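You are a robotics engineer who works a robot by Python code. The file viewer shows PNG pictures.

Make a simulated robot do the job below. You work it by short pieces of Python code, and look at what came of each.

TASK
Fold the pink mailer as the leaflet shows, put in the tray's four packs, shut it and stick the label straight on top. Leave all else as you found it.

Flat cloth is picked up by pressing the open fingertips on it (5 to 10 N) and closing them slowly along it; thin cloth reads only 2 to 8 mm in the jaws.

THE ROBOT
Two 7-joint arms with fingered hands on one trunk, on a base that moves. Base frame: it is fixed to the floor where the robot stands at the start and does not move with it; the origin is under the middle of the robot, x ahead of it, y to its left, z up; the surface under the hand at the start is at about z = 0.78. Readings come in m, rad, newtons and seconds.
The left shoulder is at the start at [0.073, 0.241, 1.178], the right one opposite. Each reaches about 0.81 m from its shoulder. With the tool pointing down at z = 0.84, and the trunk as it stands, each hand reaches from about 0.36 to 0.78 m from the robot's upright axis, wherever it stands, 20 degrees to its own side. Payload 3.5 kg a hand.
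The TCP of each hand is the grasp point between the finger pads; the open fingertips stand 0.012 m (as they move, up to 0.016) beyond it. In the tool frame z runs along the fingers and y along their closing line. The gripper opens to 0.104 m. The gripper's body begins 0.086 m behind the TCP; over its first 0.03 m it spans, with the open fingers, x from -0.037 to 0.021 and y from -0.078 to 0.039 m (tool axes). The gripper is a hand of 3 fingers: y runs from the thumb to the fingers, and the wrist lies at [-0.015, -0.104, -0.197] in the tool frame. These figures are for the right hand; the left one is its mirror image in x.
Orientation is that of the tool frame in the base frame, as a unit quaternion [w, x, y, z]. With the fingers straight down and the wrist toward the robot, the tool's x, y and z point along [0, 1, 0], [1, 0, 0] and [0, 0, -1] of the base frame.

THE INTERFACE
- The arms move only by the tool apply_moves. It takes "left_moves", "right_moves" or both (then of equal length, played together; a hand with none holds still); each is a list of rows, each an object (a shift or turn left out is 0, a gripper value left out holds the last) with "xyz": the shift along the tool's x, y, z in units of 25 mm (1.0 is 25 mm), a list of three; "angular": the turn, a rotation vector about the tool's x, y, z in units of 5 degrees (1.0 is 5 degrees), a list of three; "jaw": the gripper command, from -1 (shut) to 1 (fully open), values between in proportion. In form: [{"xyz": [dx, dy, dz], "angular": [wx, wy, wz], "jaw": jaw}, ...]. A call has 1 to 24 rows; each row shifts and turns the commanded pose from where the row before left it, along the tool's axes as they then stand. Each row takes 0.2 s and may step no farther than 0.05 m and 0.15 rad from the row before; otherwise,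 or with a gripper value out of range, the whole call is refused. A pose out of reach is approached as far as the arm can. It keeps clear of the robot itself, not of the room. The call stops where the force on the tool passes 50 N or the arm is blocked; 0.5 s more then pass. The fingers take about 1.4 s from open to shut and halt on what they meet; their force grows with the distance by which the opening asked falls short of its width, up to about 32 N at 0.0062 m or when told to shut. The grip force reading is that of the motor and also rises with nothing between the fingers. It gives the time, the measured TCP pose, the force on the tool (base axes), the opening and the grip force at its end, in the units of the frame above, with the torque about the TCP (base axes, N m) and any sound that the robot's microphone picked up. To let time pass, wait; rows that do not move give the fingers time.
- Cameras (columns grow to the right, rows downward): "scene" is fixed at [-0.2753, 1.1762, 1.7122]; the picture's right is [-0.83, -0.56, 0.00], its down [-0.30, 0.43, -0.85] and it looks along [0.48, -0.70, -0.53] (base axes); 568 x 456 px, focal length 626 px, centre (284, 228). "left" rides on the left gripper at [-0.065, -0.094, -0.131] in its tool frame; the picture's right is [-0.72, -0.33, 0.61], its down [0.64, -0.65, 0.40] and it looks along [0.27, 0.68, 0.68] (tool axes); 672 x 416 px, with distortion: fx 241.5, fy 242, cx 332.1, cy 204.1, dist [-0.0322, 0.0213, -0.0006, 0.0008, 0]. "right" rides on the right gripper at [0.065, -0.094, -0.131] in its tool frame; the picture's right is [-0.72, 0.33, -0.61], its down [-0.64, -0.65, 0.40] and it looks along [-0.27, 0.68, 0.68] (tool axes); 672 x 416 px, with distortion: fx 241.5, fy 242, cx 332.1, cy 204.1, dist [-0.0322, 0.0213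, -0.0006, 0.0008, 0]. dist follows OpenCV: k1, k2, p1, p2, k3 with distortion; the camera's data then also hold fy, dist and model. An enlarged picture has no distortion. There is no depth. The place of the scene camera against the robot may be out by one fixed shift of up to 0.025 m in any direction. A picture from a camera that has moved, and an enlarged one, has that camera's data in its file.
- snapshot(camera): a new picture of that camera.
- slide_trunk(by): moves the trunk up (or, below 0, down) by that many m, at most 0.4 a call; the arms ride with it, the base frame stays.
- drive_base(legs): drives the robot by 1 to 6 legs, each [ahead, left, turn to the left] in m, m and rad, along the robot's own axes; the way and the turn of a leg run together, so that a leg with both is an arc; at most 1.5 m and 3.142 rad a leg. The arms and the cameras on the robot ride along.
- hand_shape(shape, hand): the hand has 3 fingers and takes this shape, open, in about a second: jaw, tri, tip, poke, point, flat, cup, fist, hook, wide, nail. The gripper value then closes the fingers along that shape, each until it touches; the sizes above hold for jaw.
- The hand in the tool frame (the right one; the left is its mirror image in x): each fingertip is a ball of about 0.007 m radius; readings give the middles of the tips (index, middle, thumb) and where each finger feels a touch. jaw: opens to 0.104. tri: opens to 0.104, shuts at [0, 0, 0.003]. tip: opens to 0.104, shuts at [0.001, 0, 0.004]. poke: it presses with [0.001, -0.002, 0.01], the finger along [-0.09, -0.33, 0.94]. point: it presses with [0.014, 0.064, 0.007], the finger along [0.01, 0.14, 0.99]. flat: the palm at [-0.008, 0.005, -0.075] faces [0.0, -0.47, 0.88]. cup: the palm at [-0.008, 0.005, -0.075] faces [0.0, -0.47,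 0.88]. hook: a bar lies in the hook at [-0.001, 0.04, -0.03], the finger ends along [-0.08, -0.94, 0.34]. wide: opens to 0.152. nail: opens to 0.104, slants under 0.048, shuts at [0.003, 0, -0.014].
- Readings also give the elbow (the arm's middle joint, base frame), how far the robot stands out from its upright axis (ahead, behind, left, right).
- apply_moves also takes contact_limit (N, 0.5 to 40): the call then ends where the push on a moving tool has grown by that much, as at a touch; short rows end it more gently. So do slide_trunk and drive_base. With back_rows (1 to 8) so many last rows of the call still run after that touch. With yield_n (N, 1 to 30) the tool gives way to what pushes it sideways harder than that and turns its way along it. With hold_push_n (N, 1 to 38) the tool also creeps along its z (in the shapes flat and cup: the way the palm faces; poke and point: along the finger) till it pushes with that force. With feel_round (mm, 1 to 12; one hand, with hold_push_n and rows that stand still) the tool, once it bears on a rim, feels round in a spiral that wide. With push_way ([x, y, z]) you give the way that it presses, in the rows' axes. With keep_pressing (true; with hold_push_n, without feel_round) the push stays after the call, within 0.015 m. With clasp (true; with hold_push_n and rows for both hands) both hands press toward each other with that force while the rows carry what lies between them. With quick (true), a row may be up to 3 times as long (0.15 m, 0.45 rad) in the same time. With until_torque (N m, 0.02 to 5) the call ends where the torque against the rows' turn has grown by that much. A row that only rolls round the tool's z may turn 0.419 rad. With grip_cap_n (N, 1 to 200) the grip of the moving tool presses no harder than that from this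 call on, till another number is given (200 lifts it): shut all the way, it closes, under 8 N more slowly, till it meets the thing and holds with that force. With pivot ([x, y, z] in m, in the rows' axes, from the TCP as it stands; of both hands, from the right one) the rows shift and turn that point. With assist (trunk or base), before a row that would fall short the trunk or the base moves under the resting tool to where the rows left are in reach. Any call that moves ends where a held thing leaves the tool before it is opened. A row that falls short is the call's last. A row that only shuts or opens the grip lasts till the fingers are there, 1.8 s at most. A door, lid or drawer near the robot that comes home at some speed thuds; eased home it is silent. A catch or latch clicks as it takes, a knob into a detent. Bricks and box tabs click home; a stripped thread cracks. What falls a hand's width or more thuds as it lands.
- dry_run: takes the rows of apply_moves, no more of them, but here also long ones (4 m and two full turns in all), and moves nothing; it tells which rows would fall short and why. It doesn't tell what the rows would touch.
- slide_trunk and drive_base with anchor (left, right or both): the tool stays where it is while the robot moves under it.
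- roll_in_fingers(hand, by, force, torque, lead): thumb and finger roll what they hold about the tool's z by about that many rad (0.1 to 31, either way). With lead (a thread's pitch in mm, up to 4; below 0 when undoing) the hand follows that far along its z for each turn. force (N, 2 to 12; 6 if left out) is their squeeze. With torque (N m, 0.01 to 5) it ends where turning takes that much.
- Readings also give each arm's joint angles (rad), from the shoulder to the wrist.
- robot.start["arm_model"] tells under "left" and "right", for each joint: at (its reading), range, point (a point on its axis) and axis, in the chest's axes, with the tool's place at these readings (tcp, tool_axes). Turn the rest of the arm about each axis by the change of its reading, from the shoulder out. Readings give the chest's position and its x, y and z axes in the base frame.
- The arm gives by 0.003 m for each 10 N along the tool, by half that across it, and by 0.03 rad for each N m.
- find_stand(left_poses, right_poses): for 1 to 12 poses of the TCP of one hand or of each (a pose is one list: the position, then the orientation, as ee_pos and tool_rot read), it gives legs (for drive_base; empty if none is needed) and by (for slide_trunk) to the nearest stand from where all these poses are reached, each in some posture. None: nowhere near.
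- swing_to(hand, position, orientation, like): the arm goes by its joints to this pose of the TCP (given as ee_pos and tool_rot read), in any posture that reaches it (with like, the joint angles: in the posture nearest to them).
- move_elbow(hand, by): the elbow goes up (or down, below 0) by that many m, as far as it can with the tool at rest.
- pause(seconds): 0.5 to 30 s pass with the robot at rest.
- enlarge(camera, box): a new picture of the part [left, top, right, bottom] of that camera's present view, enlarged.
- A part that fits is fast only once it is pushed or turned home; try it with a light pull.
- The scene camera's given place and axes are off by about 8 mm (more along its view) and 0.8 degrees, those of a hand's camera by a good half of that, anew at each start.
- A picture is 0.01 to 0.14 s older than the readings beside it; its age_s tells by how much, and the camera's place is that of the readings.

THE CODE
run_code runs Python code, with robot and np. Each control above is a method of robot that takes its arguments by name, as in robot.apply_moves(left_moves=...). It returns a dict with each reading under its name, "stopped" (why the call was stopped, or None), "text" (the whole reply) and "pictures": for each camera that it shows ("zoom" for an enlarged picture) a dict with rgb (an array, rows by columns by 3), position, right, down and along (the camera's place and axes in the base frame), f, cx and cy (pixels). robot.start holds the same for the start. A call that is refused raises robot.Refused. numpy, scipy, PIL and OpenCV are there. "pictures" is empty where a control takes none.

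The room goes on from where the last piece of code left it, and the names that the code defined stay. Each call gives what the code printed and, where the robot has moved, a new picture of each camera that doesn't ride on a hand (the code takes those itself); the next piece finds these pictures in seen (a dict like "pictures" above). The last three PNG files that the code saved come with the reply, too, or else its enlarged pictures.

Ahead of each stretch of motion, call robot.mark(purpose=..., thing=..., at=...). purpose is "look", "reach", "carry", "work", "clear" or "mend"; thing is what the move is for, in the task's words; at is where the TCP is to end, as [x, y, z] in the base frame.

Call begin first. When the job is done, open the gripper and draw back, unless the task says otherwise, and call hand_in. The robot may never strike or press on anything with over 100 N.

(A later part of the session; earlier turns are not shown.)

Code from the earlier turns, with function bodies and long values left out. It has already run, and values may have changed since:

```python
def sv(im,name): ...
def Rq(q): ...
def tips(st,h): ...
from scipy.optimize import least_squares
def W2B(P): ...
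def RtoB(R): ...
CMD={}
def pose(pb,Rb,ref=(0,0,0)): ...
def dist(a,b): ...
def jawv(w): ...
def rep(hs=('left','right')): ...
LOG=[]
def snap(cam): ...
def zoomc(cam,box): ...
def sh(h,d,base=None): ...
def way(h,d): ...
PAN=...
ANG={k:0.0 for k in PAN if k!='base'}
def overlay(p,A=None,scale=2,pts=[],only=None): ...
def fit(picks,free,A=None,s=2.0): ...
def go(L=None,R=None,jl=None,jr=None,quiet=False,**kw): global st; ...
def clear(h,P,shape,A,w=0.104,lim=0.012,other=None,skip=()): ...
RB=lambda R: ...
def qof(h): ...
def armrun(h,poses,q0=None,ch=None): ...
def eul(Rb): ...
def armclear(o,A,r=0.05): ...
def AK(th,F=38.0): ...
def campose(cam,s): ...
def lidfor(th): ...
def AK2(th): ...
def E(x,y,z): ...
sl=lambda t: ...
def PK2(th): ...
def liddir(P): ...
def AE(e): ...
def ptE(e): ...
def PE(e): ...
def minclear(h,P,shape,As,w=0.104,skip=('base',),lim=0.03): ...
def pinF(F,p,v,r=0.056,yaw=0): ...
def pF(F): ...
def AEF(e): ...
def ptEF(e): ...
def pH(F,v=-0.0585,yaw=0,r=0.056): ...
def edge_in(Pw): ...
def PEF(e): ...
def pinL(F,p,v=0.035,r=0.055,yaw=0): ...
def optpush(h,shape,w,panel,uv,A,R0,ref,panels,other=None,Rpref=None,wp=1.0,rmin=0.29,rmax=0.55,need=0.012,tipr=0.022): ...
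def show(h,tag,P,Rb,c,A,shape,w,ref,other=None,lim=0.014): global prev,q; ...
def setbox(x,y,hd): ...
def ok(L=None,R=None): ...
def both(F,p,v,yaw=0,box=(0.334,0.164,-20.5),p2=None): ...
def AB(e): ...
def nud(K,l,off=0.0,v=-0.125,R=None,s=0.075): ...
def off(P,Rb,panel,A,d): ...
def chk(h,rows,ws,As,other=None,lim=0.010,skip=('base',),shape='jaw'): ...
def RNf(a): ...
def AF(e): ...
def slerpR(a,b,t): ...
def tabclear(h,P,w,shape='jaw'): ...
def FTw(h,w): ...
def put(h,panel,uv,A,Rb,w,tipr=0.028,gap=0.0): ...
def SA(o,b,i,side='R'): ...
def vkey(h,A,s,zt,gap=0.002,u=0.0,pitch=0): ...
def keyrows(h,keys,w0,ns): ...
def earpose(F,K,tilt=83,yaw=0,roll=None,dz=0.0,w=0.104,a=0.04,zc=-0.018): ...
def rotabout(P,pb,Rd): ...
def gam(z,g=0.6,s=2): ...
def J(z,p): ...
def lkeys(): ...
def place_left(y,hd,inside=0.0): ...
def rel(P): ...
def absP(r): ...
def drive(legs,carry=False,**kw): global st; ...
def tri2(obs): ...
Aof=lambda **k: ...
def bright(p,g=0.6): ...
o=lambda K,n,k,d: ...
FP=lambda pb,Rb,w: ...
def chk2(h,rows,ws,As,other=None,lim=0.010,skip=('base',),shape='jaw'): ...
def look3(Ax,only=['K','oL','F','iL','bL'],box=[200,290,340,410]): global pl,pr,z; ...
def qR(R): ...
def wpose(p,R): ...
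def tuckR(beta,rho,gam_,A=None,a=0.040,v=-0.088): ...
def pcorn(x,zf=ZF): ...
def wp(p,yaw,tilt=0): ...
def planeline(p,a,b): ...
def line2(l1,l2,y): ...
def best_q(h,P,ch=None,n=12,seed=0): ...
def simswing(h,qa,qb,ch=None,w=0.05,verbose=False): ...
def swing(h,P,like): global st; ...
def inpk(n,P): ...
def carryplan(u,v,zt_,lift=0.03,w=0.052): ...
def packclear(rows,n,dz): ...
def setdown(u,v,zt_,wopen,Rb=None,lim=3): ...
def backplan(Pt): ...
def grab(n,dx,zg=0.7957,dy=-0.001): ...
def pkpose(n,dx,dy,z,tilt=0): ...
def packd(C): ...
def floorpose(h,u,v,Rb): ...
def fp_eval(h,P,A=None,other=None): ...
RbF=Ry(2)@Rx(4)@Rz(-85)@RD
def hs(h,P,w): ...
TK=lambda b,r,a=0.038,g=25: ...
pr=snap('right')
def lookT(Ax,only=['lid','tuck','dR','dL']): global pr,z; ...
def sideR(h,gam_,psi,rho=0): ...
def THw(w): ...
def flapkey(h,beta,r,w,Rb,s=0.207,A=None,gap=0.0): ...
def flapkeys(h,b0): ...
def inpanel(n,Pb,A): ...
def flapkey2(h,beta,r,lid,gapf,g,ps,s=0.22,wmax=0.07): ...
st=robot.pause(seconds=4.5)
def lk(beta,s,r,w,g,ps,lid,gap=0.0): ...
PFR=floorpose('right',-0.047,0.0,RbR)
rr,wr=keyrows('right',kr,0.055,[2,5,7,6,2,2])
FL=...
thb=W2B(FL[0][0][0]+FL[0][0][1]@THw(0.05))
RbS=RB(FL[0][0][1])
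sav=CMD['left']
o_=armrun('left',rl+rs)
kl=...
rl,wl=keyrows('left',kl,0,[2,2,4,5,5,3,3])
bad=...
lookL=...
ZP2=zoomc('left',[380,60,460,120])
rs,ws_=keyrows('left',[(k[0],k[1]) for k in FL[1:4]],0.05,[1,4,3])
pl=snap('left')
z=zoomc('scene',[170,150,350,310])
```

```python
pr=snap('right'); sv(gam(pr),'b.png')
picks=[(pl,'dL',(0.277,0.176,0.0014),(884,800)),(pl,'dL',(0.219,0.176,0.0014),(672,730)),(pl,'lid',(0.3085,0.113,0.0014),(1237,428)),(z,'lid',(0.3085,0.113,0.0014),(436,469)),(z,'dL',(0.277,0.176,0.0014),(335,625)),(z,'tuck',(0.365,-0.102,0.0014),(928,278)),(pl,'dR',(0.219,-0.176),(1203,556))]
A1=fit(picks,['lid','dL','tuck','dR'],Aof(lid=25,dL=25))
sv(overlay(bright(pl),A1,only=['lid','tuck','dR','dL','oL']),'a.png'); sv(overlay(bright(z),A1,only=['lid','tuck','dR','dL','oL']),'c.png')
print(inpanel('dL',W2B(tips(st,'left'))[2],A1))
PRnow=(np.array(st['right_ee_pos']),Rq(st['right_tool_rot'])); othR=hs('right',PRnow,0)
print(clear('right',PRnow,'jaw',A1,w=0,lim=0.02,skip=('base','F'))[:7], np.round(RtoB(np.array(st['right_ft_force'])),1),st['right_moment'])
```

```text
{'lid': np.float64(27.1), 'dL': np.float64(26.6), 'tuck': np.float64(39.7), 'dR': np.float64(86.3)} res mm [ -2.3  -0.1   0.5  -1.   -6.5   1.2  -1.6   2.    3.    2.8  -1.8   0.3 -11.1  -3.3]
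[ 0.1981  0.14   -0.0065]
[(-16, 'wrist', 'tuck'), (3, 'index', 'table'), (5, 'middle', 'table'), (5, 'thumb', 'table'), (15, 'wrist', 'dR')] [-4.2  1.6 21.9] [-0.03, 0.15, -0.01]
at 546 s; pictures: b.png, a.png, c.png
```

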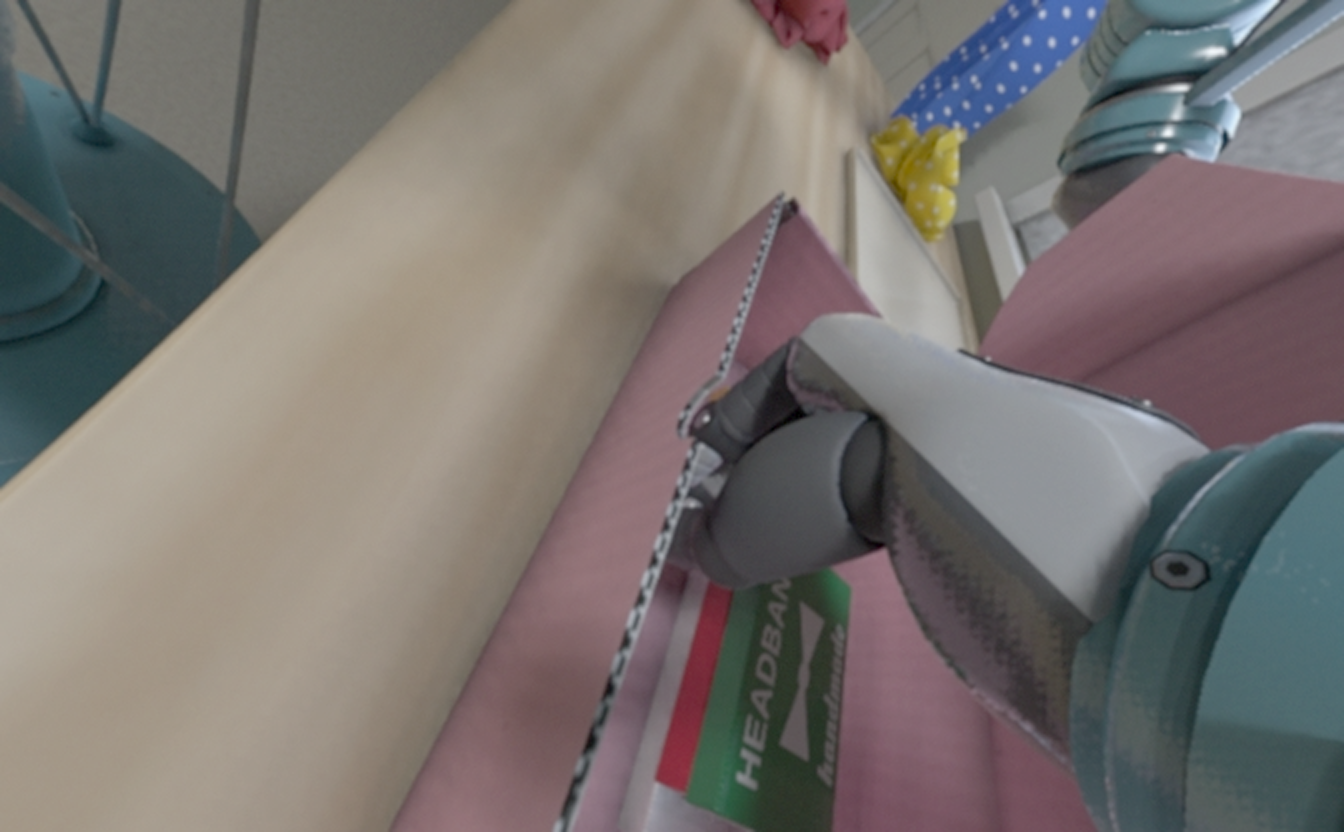

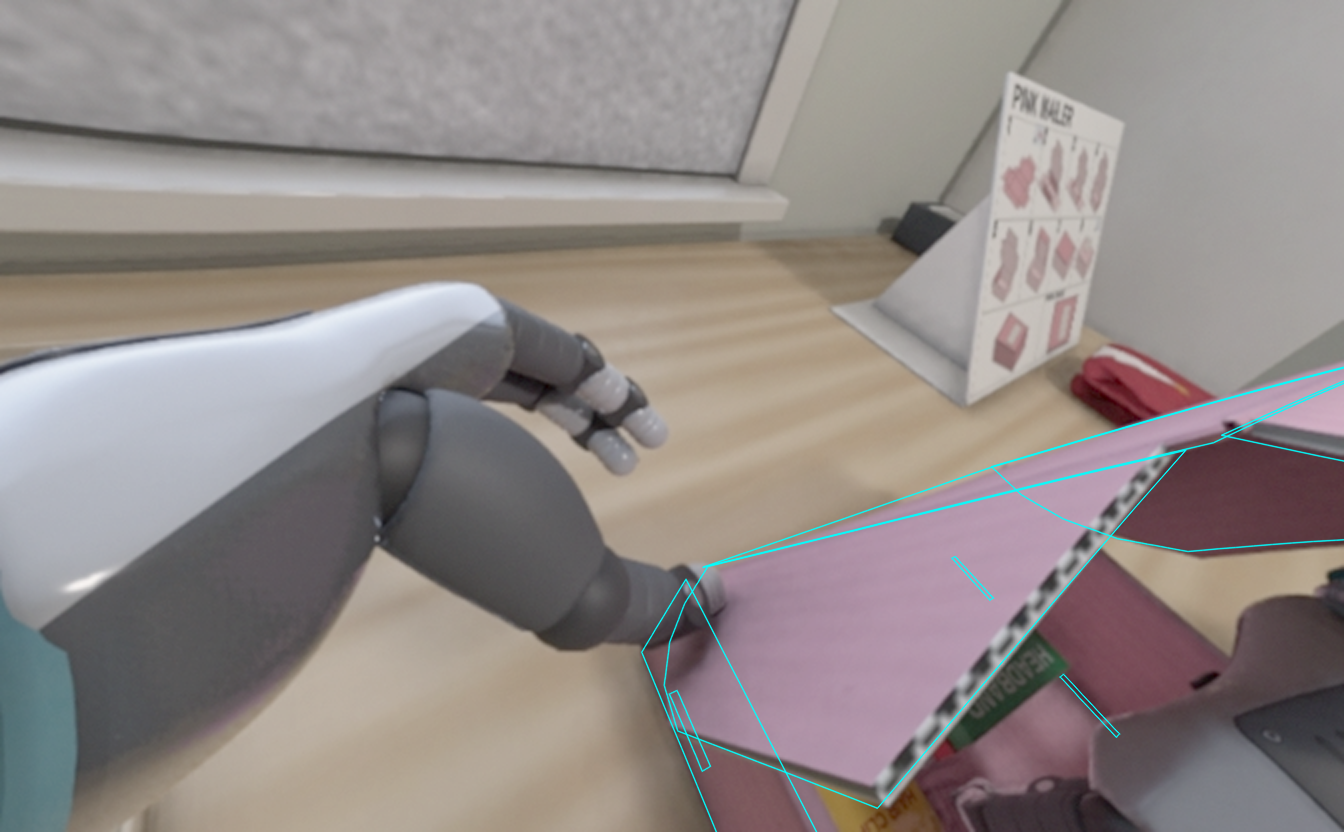

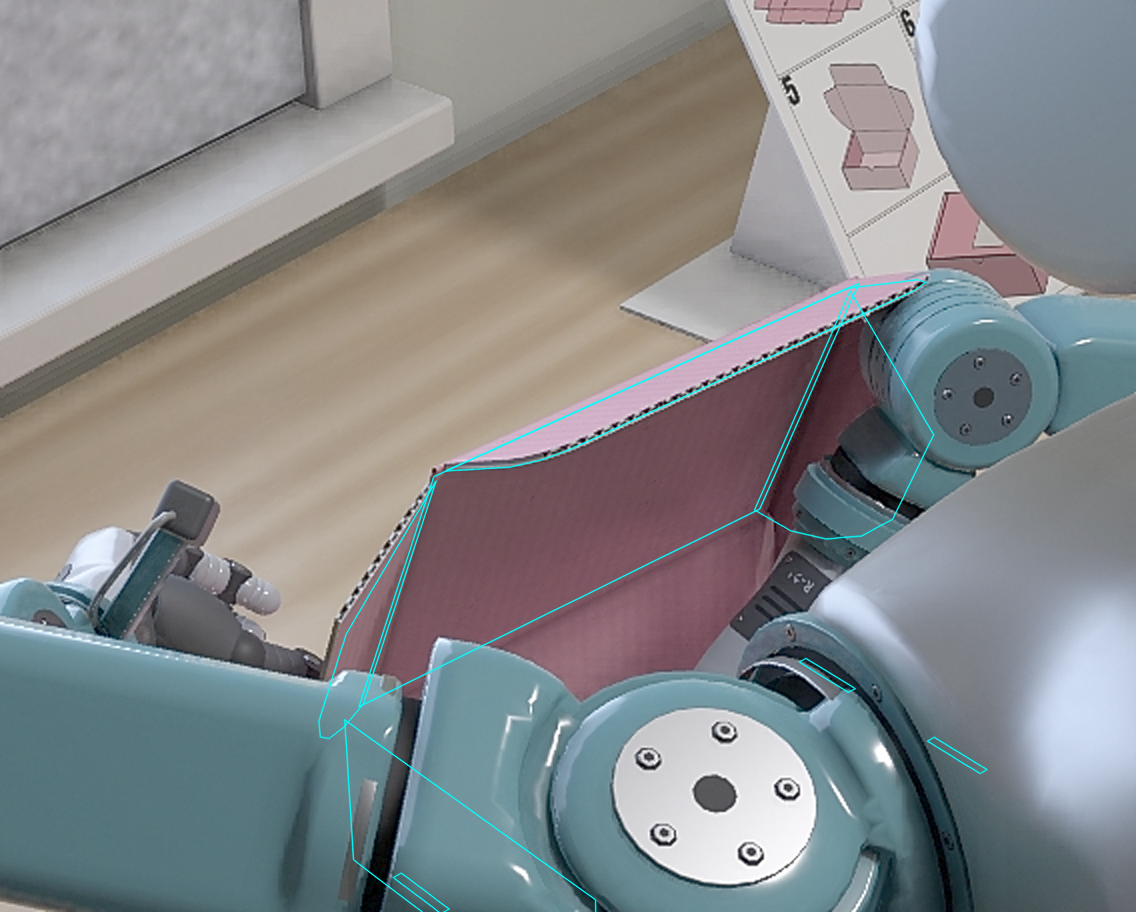

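```python
def lk2(beta,s,r,w,g,ps,lid,rho,gap=0.0): return flapkey('left',beta,r,w,sideR('left',g,ps,rho),s=s,A=Aof(lid=lid),gap=gap)
for g in (35,28,20):
    FL2=[lk2(45,0.205,0.038,0.052,(35+g)/2,-6,27,0),lk2(70,0.21,0.040,0.056,g,-4,21,2),lk2(95,0.215,0.040,0.058,g,-4,12,2),lk2(122,0.218,0.039,0.046,g-2,-8,6,0),lk2(150,0.22,0.038,0.026,g-5,-8,3,-1),lk2(175,0.22,0.038,0.006,g-7,-5,2,-1)]
    rs,ws_=keyrows('left',[(k[0],k[1]) for k in FL2],0.05,[3,3,3,3,3,3])
    o_=armrun('left',rs); print(g); print(np.round([x['q'] for x in o_],2)[2::3]); print(min(round(float(x['m']),2) for x in o_),max(x['er'] for x in o_)); print(ok(L=rs))
for P,w,A in FL2:
    print(A['dL'],np.round(W2B(P[0]+P[1]@THw(w)),3),end=' '); chk2('left',[P],[w],[A],lim=0.012,other=othR)
```

```text
35
[[ 2.23  0.98 -2.57  2.04  2.35  0.25  0.46]
 [ 2.24  0.97 -2.57  2.12  2.56  0.36  0.24]
 [ 2.27  0.91 -2.57  2.13  2.64  0.39  0.23]
 [ 2.2   0.9  -2.45  2.05  2.6   0.26  0.28]
 [ 2.12  0.89 -2.37  2.02  2.58  0.25  0.33]
 [ 2.1   0.87 -2.36  2.02  2.61  0.33  0.34]]
0.0 0.0004632359902804288
every row is in reach
28
[[ 2.2   0.99 -2.57  2.02  2.1   0.28  0.71]
 [ 2.17  0.99 -2.57  2.08  2.18  0.41  0.63]
 [ 2.2   0.93 -2.57  2.09  2.29  0.43  0.58]
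 [ 2.11  0.93 -2.43  2.02  2.16  0.31  0.71]
 [ 2.05  0.91 -2.35  1.99  2.13  0.31  0.78]
 [ 2.05  0.87 -2.38  1.99  2.22  0.41  0.74]]
0.0 0.00013712933294316384
every row is in reach
20
[[ 2.1   1.04 -2.47  2.    1.92  0.28  0.86]
 [ 1.99  1.05 -2.43  2.02  1.88  0.44  0.89]
 [ 2.03  1.   -2.44  2.04  2.01  0.46  0.81]
 [ 1.99  0.96 -2.36  1.97  1.84  0.39  1.03]
 [ 1.95  0.92 -2.33  1.94  1.83  0.42  1.09]
 [ 1.94  0.88 -2.33  1.95  1.97  0.5   1.  ]]
0.06 0.00014948691218213904
every row is in reach
45 [0.044 0.144 0.114] 0 [0.078 0.143 0.115] [-62.   5.  -3.] 0.052 0.364 tab (97, 'middle') [(0, 'thumb', 'dL')]
70 [0.034 0.133 0.119] 0 [0.069 0.133 0.121] [-70.   3.  -3.] 0.056 0.358 tab (103, 'middle') [(0, 'thumb', 'dL')]
95 [0.034 0.117 0.13 ] 0 [0.071 0.116 0.132] [-70.   3.  -3.] 0.058 0.353 tab (115, 'middle') [(0, 'thumb', 'dL')]
122 [0.043 0.098 0.138] 0 [0.073 0.096 0.139] [-72.   8.  -2.] 0.046 0.369 tab (120, 'middle') [(0, 'thumb', 'dL')]
150 [0.057 0.083 0.142] 0 [0.078 0.082 0.142] [-75.   8.  -1.] 0.026 0.376 tab (123, 'middle') [(0, 'thumb', 'dL'), (4, 'index', 'lid'), (5, 'middle', 'lid')]
175 [0.073 0.074 0.142] 0 [0.084 0.076 0.143] [-77.   5.  -0.] 0.006 0.375 tab (122, 'wrist') [(0, 'index', 'lid'), (0, 'middle', 'lid'), (0, 'thumb', 'dL'), (3, 'index', 'dL')]
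at 546 s; pictures: scene
```

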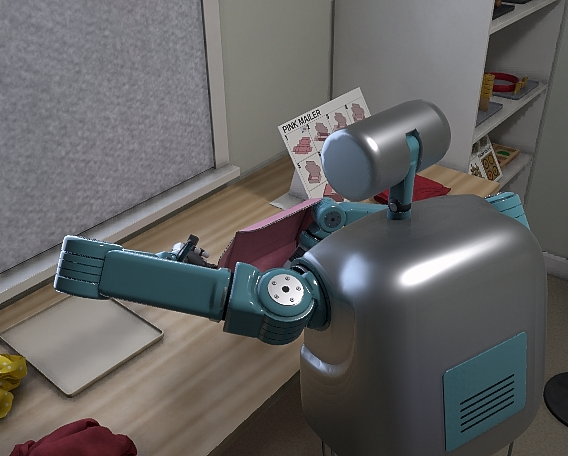

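```python
keys=[(sh('left',(0,-0.002,0),k[0]),k[1]) for k in FL2]
rs,ws_=keyrows('left',keys[:3],0.05,[3,3,3])
go(L=rs,jl=[jawv(w) for w in ws_]); print(qof('left'))
pl=snap('left'); sv(overlay(bright(pl),FL2[2][2],only=['lid','tuck','dR','dL','oL']),'a.png')
z=zoomc('scene',[170,150,350,310]); sv(overlay(bright(z),FL2[2][2],only=['lid','tuck','dR','dL','oL']),'c.png')
```

```text
t 547.9 stopped: None
left tcp [0.0683 0.1156 0.1327] err [-2.3  1.2  0.8] 0.32 F [-1.9  1.9 -0.3] w 0.0391 gf 0.0 elb [-0.13  0.53  0.33]
   tips [[87.5, 110.8, 137.7], [95.7, 115.8, 122.0], [48.2, 115.1, 131.3]]
   >> left_touch: [[-0.0065, 0.0137, 0.0029], -, [-0.0046, -0.0235, 0.0109]]
   >> right_still pressing with: 22
   >> right_touch: [[0.006, -0.0015, 0.0067], -, [0.0004, -0.0049, 0.0059]]
   >> left joints allow a turn about the tool's z of: [6.283, -0.524]
[ 1.873  1.075 -2.217  2.042  2.089  0.344  0.663]
at 549 s; pictures: scene, a.png, c.png
```

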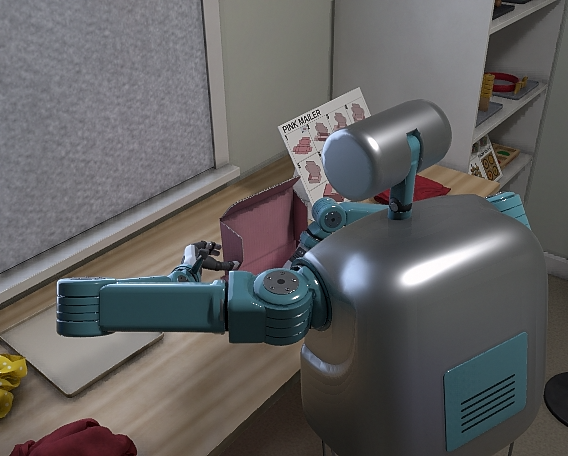

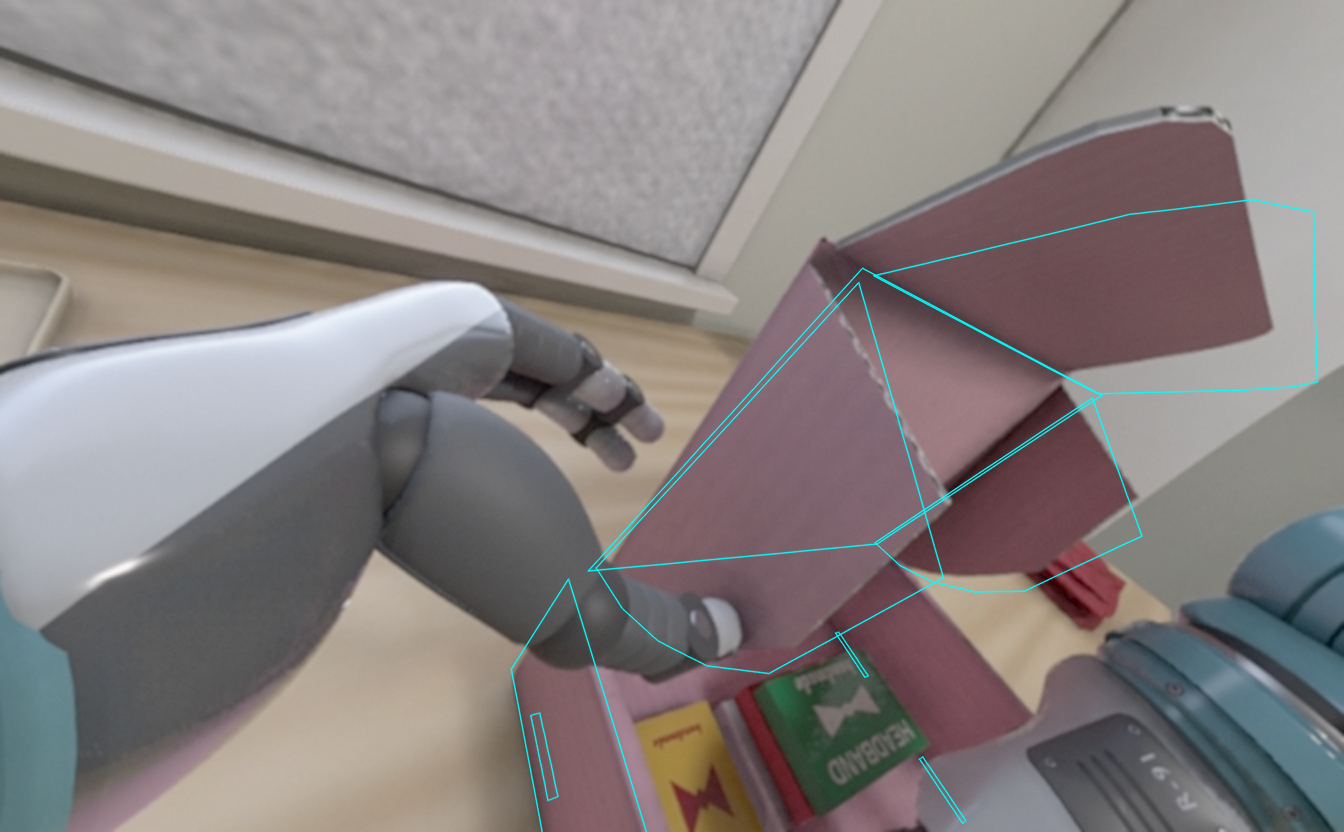

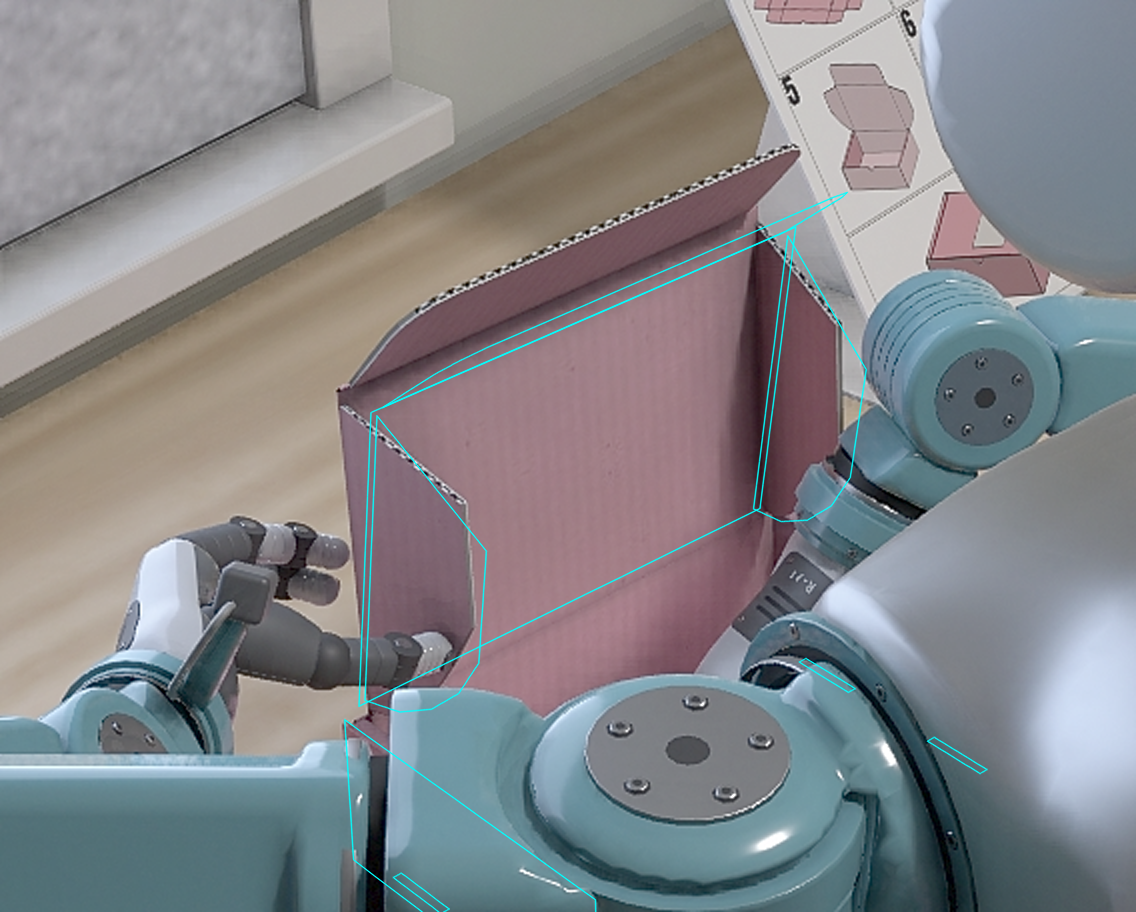

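```python
FL3=[lk2(122,0.222,0.043,0.048,17,-8,2,-2),lk2(150,0.224,0.042,0.028,15,-8,1,-2),lk2(175,0.224,0.042,0.006,13,-5,1,-2)]
for P,w,A in FL3: chk2('left',[P],[w],[A],lim=0.012,other=othR)
keys=[(sh('left',(0,-0.002 if i<2 else 0,0),k[0]),k[1]) for i,k in enumerate(FL3)]
rs,ws_=keyrows('left',keys,0.059,[3,3,3]); rs+=[rs[-1]]; ws_+=[0.0]; print(np.round(ws_,3),ok(L=rs))
go(L=rs,jl=[jawv(w) for w in ws_],grip_cap_n=14); print(qof('left'))
pl=snap('left'); sv(overlay(bright(pl),FL3[2][2],only=['lid','tuck','dR','dL','oL']),'a.png')
z=zoomc('scene',[170,150,350,310]); sv(overlay(bright(z),FL3[2][2],only=['lid','tuck','dR','dL','oL']),'c.png')
```

```text
0 [0.075 0.094 0.144] [-73.   8.  -0.] 0.048 0.371 tab (125, 'middle') [(0, 'thumb', 'dL'), (11, 'index', 'lid')]
0 [0.079 0.079 0.147] [-75.   8.  -0.] 0.028 0.377 tab (127, 'middle') [(0, 'thumb', 'dL'), (4, 'index', 'lid'), (5, 'middle', 'lid')]
0 [0.085 0.072 0.147] [-77.   5.   1.] 0.006 0.375 tab (128, 'middle') [(-1, 'index', 'lid'), (0, 'middle', 'lid'), (0, 'thumb', 'dL'), (3, 'index', 'dL')]
[0.055 0.052 0.048 0.041 0.035 0.028 0.021 0.013 0.006 0.   ] every row is in reach
t 552.5 stopped: None
left tcp [0.085  0.0719 0.1465] err [ 0.4  0.  -0. ] 0.38 F [-1.6  0.5  0.1] w 0.0216 gf 6.2 elb [-0.11  0.5   0.31]
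   tips [[98.7, 66.2, 150.9], [102.9, 69.6, 134.5], [70.7, 70.9, 146.1]]
   >> left_touch: [[-0.0066, 0.0084, 0.0033], -, [0.0014, -0.0063, 0.0034]]
   >> right_still pressing with: 22
   >> right_touch: [[0.0063, -0.0004, 0.0068], -, -]
   >> left joints allow a turn about the tool's z of: [5.411, -2.967]
[ 1.768  0.956 -2.073  1.943  2.056  0.335  0.834]
at 553 s; pictures: scene, a.png, c.png
```

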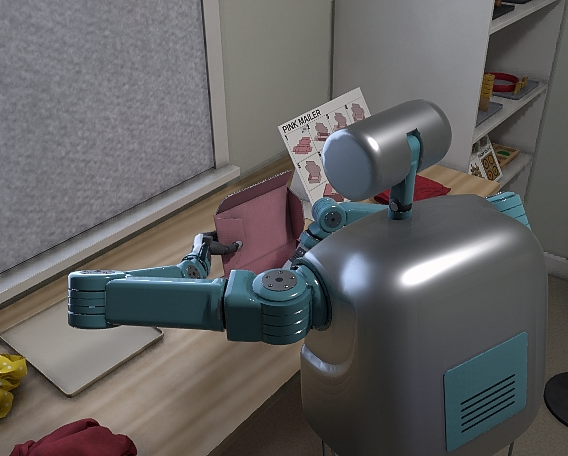

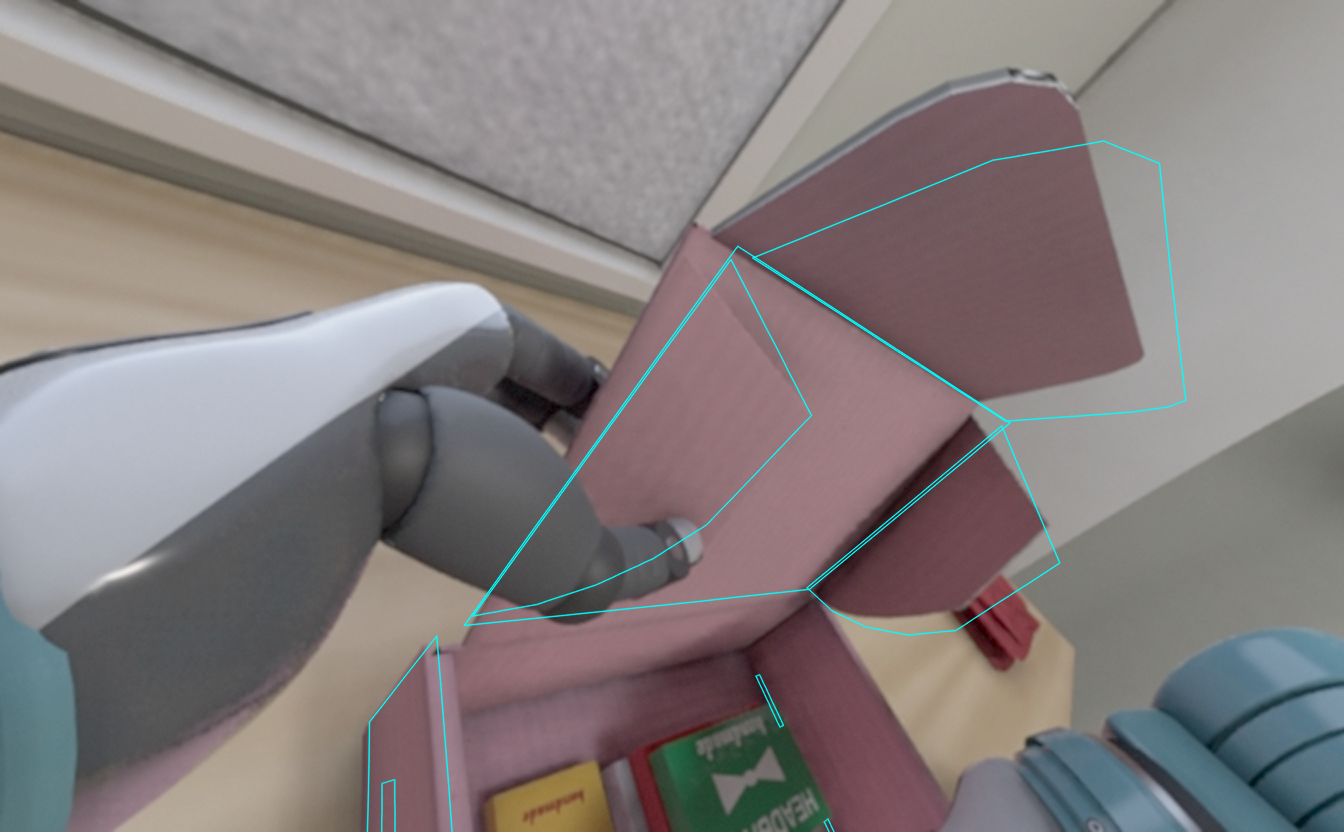

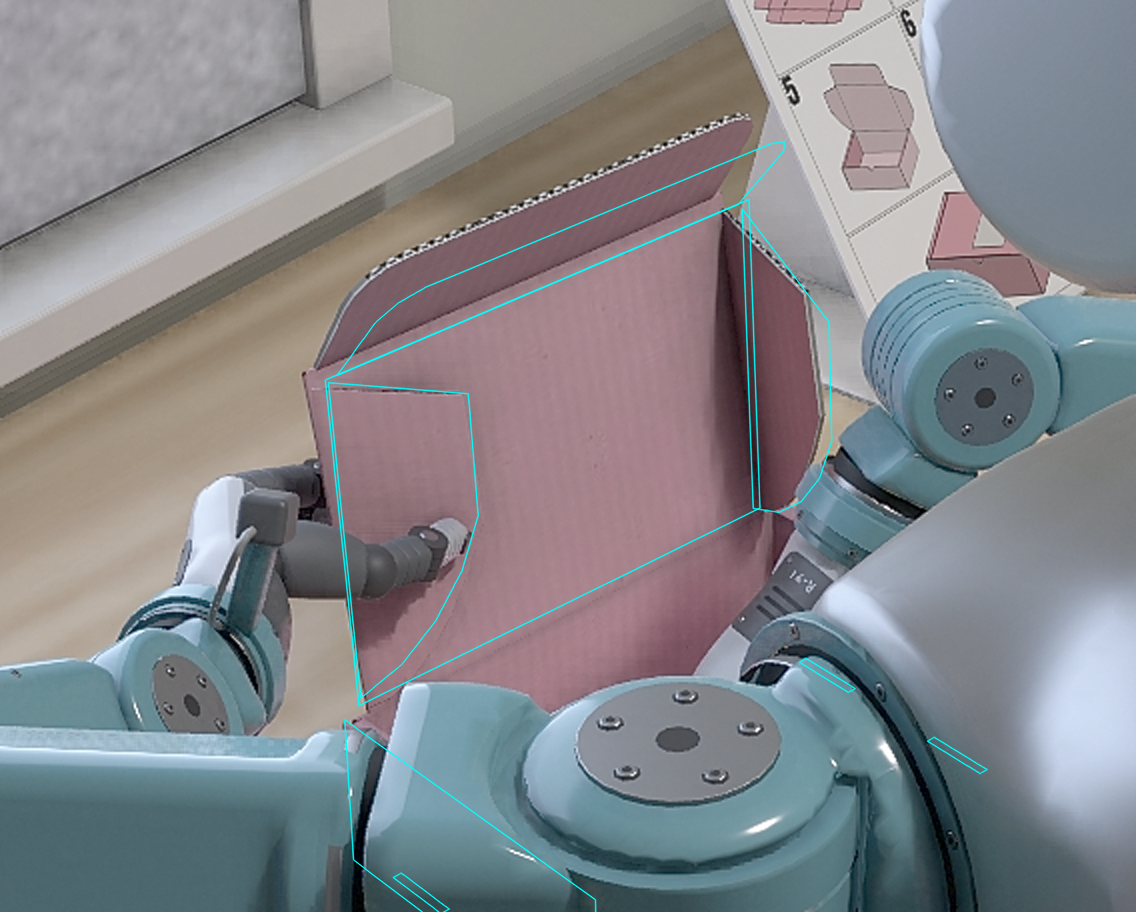

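```python
go(L=[CMD['left']]*3,jl=-1,grip_cap_n=16)
st=robot.pause(seconds=4.5); LOG.append(st); rep(('left',))
z=zoomc('scene',[170,150,350,310]); sv(overlay(bright(z),Aof(lid=-4,dL=172),only=['lid','tuck','dR','dL','oL']),'c.png')
```

```text
t 553.7 stopped: None
left tcp [0.085  0.0715 0.1465] err [ 0.3 -0.3 -0. ] 0.38 F [-0.9  0.5  0.8] w 0.0179 gf 6.8 elb [-0.11  0.5   0.31]
   tips [[96.7, 65.6, 151.4], [101.1, 70.1, 134.7], [73.9, 72.0, 146.5]]
   >> left_mean force: [-0.64, 0.2, 0.15]
   >> left_touch: [[-0.0077, 0.0059, 0.0038], -, [0.0014, -0.0042, 0.0017]]
   >> right_mean force: [-3.8, -0.38, 22.21]
   >> right_still pressing with: 22
   >> right_touch: [[0.0061, -0.0004, 0.008], -, -]
   >> left joints allow a turn about the tool's z of: [5.411, -2.967]
t 558.2 stopped: None
left tcp [0.0849 0.0723 0.1466] err [0.3 0.4 0.1] 0.45 F [-1.1  1.7 -0.8] w 0.0111 gf 7.3 elb [-0.11  0.5   0.31]
   tips [[96.6, 66.7, 152.0], [96.4, 71.1, 134.5], [74.5, 70.8, 146.1]]
   >> left_mean force: [-0.72, 1.13, 0.11]
   >> left_touch: [[-0.0068, 0.0059, 0.0036], -, [0.0009, -0.005, 0.0024]]
   >> right_mean force: [-3.89, -0.5, 22.1]
   >> right_still pressing with: 22
   >> right_touch: [[0.0057, -0.0004, 0.0067], -, -]
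at 558 s; pictures: scene, c.png
```

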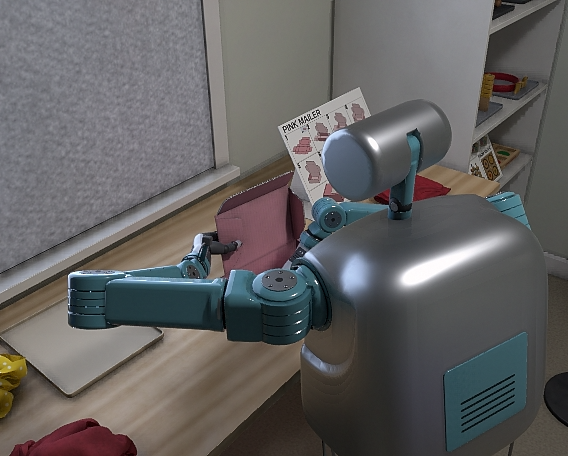

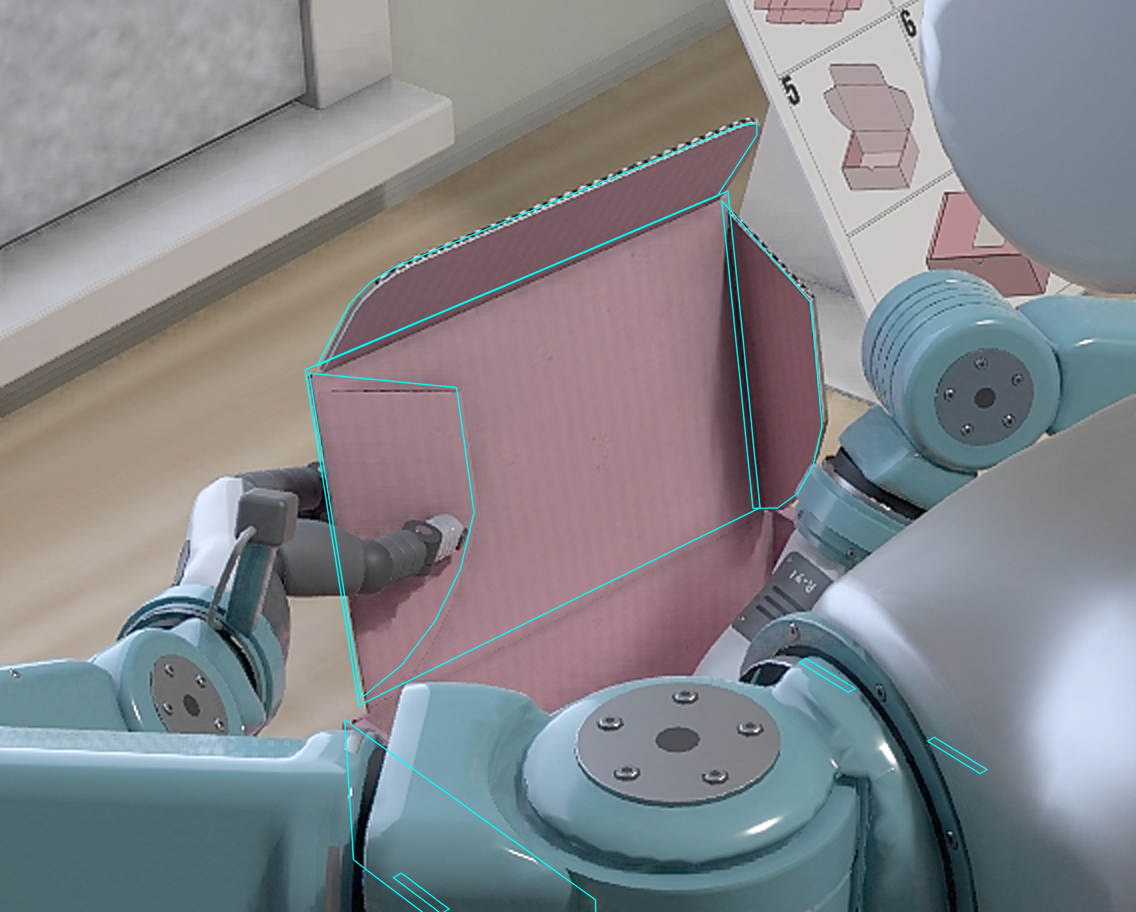

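```python
ANG.update(lid=2,dL=94,dR=95,tuck=40)
WH=0.088
def holdpose(g=58,uc=-0.004,vc=0.1207,dz=0.0):
    ti=np.array([-0.0056,0.007+0.0515*WH/0.104,0.0035]); tt=THw(WH)
    def f(x):
        Rb=sideR('left',g,x[0],x[1]); a=Rb@ti; b=Rb@tt; return [(a[1]-b[1])*100,((a[2]-0.0072)-(b[2]-0.0080))*100]
    x=least_squares(f,[0,0]).x; Rb=sideR('left',g,*x)
    return pose((uc,vc,0.0753+0.0076+dz),Rb,(ti+tt)/2)
PH=holdpose(); print(eul(RB(PH[1])),np.round(W2B(PH[0]),4))
for ph in (2,30,60,80,92):
    print(ph,[x for x in clear('left',PH,'jaw',Aof(lid=ph,tuck=40 if ph<65 else 100,dL=92),w=WH,lim=0.012,skip=('base','eFL','eKL'))][:7])
bk=[lk2(145,0.22,0.045,0.042,14,-4,1,-2,gap=0.002),lk2(118,0.22,0.046,0.062,18,-2,2,-2,gap=0.003),lk2(90,0.22,0.046,0.07,26,0,2,-2,gap=0.010)]
outp=pose((0.055,0.158,0.135),slerpR(RB(bk[-1][0][1]),RB(PH[1]),0.45))
ov=pose(W2B(PH[0])+[0.0,0.022,0.028],RB(PH[1]))
kl=[(k[0],k[1]) for k in bk]+[(outp,0.079),(ov,WH),(sh('left',(0,0.002,0.008),PH),WH)]
rl,wl=keyrows('left',kl,0.024,[3,2,2,3,3,2])
chk2('left',rl[5:],wl[5:],[ANG],other=othR,lim=0.012,skip=('base','eFL','eKL'))
o_=armrun('left',rl+[PH]); print(np.round([x['q'] for x in o_],2)[::2]); print(min(round(float(x['m']),2) for x in o_),ok(L=rl+[PH]))
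```

```text
[-32.  -0.   3.] [-0.0039  0.1246  0.0838]
2 [(0, 'index', 'bL'), (0, 'thumb', 'bL'), (2, 'index', 'oL'), (2, 'thumb', 'iL'), (2, 'thumb', 'oL'), (3, 'index', 'iL'), (3, 'middle', 'oL')]
30 [(0, 'index', 'bL'), (0, 'thumb', 'bL'), (2, 'index', 'oL'), (2, 'thumb', 'iL'), (2, 'thumb', 'oL'), (3, 'index', 'dL'), (3, 'index', 'iL')]
60 [(0, 'index', 'bL'), (0, 'thumb', 'bL'), (2, 'index', 'dL'), (2, 'index', 'oL'), (2, 'thumb', 'iL'), (2, 'thumb', 'oL'), (3, 'index', 'iL')]
80 [(0, 'index', 'bL'), (0, 'thumb', 'bL'), (1, 'index', 'lid'), (1, 'thumb', 'dL'), (2, 'index', 'dL'), (2, 'index', 'oL'), (2, 'thumb', 'iL')]
92 [(0, 'index', 'bL'), (0, 'thumb', 'bL'), (1, 'thumb', 'lid'), (2, 'index', 'lid'), (2, 'index', 'oL'), (2, 'thumb', 'dL'), (2, 'thumb', 'iL')]
0 [0.079 0.117 0.142] [-68.   2.   2.] 0.066 0.347 tab (122, 'middle') [(-2, 'thumb', 'dL')]
1 [0.081 0.132 0.142] [-64.   1.   2.] 0.07 0.342 tab (122, 'middle') []
2 [0.073 0.141 0.14 ] [-59.   1.   2.] 0.073 0.329 tab (120, 'middle') []
3 [0.064 0.149 0.137] [-54.   0.   2.] 0.076 0.316 tab (118, 'middle') []
4 [0.055 0.158 0.135] [-50.   0.   2.] 0.079 0.304 tab (115, 'middle') []
5 [0.035 0.154 0.127] [-44.  -0.   3.] 0.082 0.282 tab (108, 'middle') []
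6 [0.016 0.15  0.12 ] [-38.  -0.   3.] 0.085 0.262 tab (101, 'middle') []
7 [-0.004  0.147  0.112] [-32.  -0.   3.] 0.088 0.245 tab (94, 'middle') []
8 [-0.004  0.137  0.102] [-32.  -0.   3.] 0.088 0.25 tab (84, 'middle') []
9 [-0.004  0.127  0.092] [-32.  -0.   3.] 0.088 0.255 tab (74, 'middle') [(7, 'index', 'dL'), (7, 'middle', 'oL'), (8, 'index', 'bL'), (8, 'middle', 'bL')]
[[ 1.78  0.96 -2.09  1.96  2.09  0.36  0.8 ]
 [ 1.79  0.97 -2.12  1.98  2.12  0.37  0.77]
 [ 1.92  1.01 -2.24  2.04  2.27  0.38  0.63]
 [ 2.18  1.02 -2.48  2.09  2.47  0.34  0.46]
 [ 2.3   1.05 -2.57  2.18  2.86  0.35  0.01]
 [ 2.24  1.08 -2.57  2.29  2.86  0.5  -0.16]
 [ 2.11  1.04 -2.57  2.48  2.86  0.89 -0.35]
 [ 2.08  0.92 -2.57  2.43  2.86  0.91 -0.26]]
0.0 left hand would fall short: row 9, 10, 11, 12, 13 (row 9: joint 3, 5 at its end (1 is at the shoulder); short by 0.005 m and 0.035 rad; another posture of the arm reaches the last pose; with assist the robot looks for a place from which the rows are in reach)
at 558 s; pictures: scene
```

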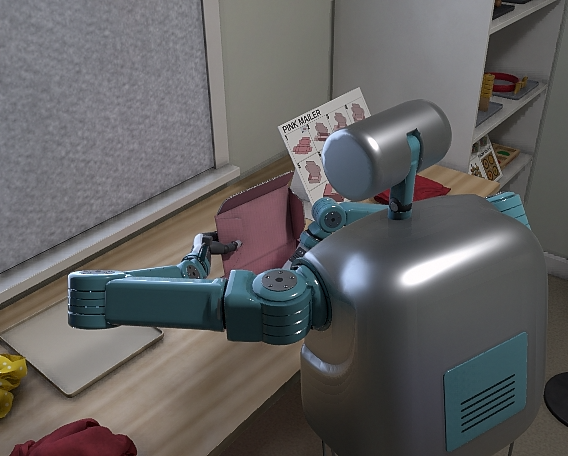

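```python
import inspect
lookL(Aof(dL=170))
for k,v in PAN.items(): print(k,v)
```

```text
base (None, None, None, [(-0.0795, -0.1245), (-0.0795, 0.1245), (0.0795, 0.1245), (0.0795, -0.1245)])
F ('base', (-0.0795, 0), (0, 1, 0), [(-0.0795, -0.121), (-0.1522, -0.121), (-0.1522, -0.011), (-0.1412, 0), (-0.1522, 0.011), (-0.1522, 0.121), (-0.0795, 0.121)])
K ('base', (0.0795, 0), (0, -1, 0), [(0.0795, -0.121), (0.153, -0.121), (0.153, 0.121), (0.0795, 0.121)])
lid ('K', (0.154, 0), (0, -1, 0), [(0.154, -0.113), (0.3085, -0.113), (0.3085, 0.113), (0.154, 0.113)])
tuck ('lid', (0.309, 0), (0, -1, 0), [(0.309, -0.107), (0.355, -0.107), (0.367, -0.101), (0.372, -0.09), (0.372, 0.09), (0.367, 0.101), (0.355, 0.107), (0.309, 0.107)])
eFL ('F', (0, 0.12), (1, 0, 0), [(-0.082, 0.121), (-0.082, 0.1906), (-0.086, 0.1945), (-0.1337, 0.1945), (-0.1462, 0.17), (-0.1495, 0.121)])
eKL ('K', (0, 0.12), (1, 0, 0), [(0.082, 0.121), (0.082, 0.1906), (0.086, 0.1945), (0.1337, 0.1945), (0.1462, 0.17), (0.1495, 0.121)])
dL ('lid', (0, 0.111), (1, 0, 0), [(0.155, 0.112), (0.163, 0.133), (0.177, 0.151), (0.196, 0.166), (0.219, 0.176), (0.277, 0.176), (0.305, 0.112)])
oL ('base', (0, 0.1245), (1, 0, 0), [(-0.0805, 0.1245), (-0.0805, 0.197), (0.0805, 0.197), (0.0805, 0.1245)])
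bL ('oL', (0, 0.197), (1, 0, 0), [(-0.0762, 0.197), (-0.0762, 0.205), (0.0762, 0.205), (0.0762, 0.197)])
iL ('bL', (0, 0.205), (1, 0, 0), [(-0.0762, 0.205), (-0.073, 0.2737), (-0.056, 0.2737), (-0.056, 0.2775), (-0.027, 0.2775), (-0.027, 0.2737), (0.027, 0.2737), (0.027, 0.2775), (0.056, 0.2775), (0.056, 0.2737), (0.073, 0.2737), (0.0762, 0.205)])
eFR ('F', (0, -0.12), (-1, 0, 0), [(-0.082, -0.121), (-0.082, -0.1906), (-0.086, -0.1945), (-0.1337, -0.1945), (-0.1462, -0.17), (-0.1495, -0.121)])
eKR ('K', (0, -0.12), (-1, 0, 0), [(0.082, -0.121), (0.082, -0.1906), (0.086, -0.1945), (0.1337, -0.1945), (0.1462, -0.17), (0.1495, -0.121)])
dR ('lid', (0, -0.111), (-1, 0, 0), [(0.155, -0.112), (0.163, -0.133), (0.177, -0.151), (0.196, -0.166), (0.219, -0.176), (0.277, -0.176), (0.305, -0.112)])
oR ('base', (0, -0.1245), (-1, 0, 0), [(-0.0805, -0.1245), (-0.0805, -0.197), (0.0805, -0.197), (0.0805, -0.1245)])
bR ('oR', (0, -0.197), (-1, 0, 0), [(-0.0762, -0.197), (-0.0762, -0.205), (0.0762, -0.205), (0.0762, -0.197)])
iR ('bR', (0, -0.205), (-1, 0, 0), [(-0.0762, -0.205), (-0.073, -0.2737), (-0.056, -0.2737), (-0.056, -0.2775), (-0.027, -0.2775), (-0.027, -0.2737), (0.027, -0.2737), (0.027, -0.2775), (0.056, -0.2775), (0.056, -0.2737), (0.073, -0.2737), (0.0762, -0.205)])
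at 558 s; pictures: a.png, b.png, c.png
```

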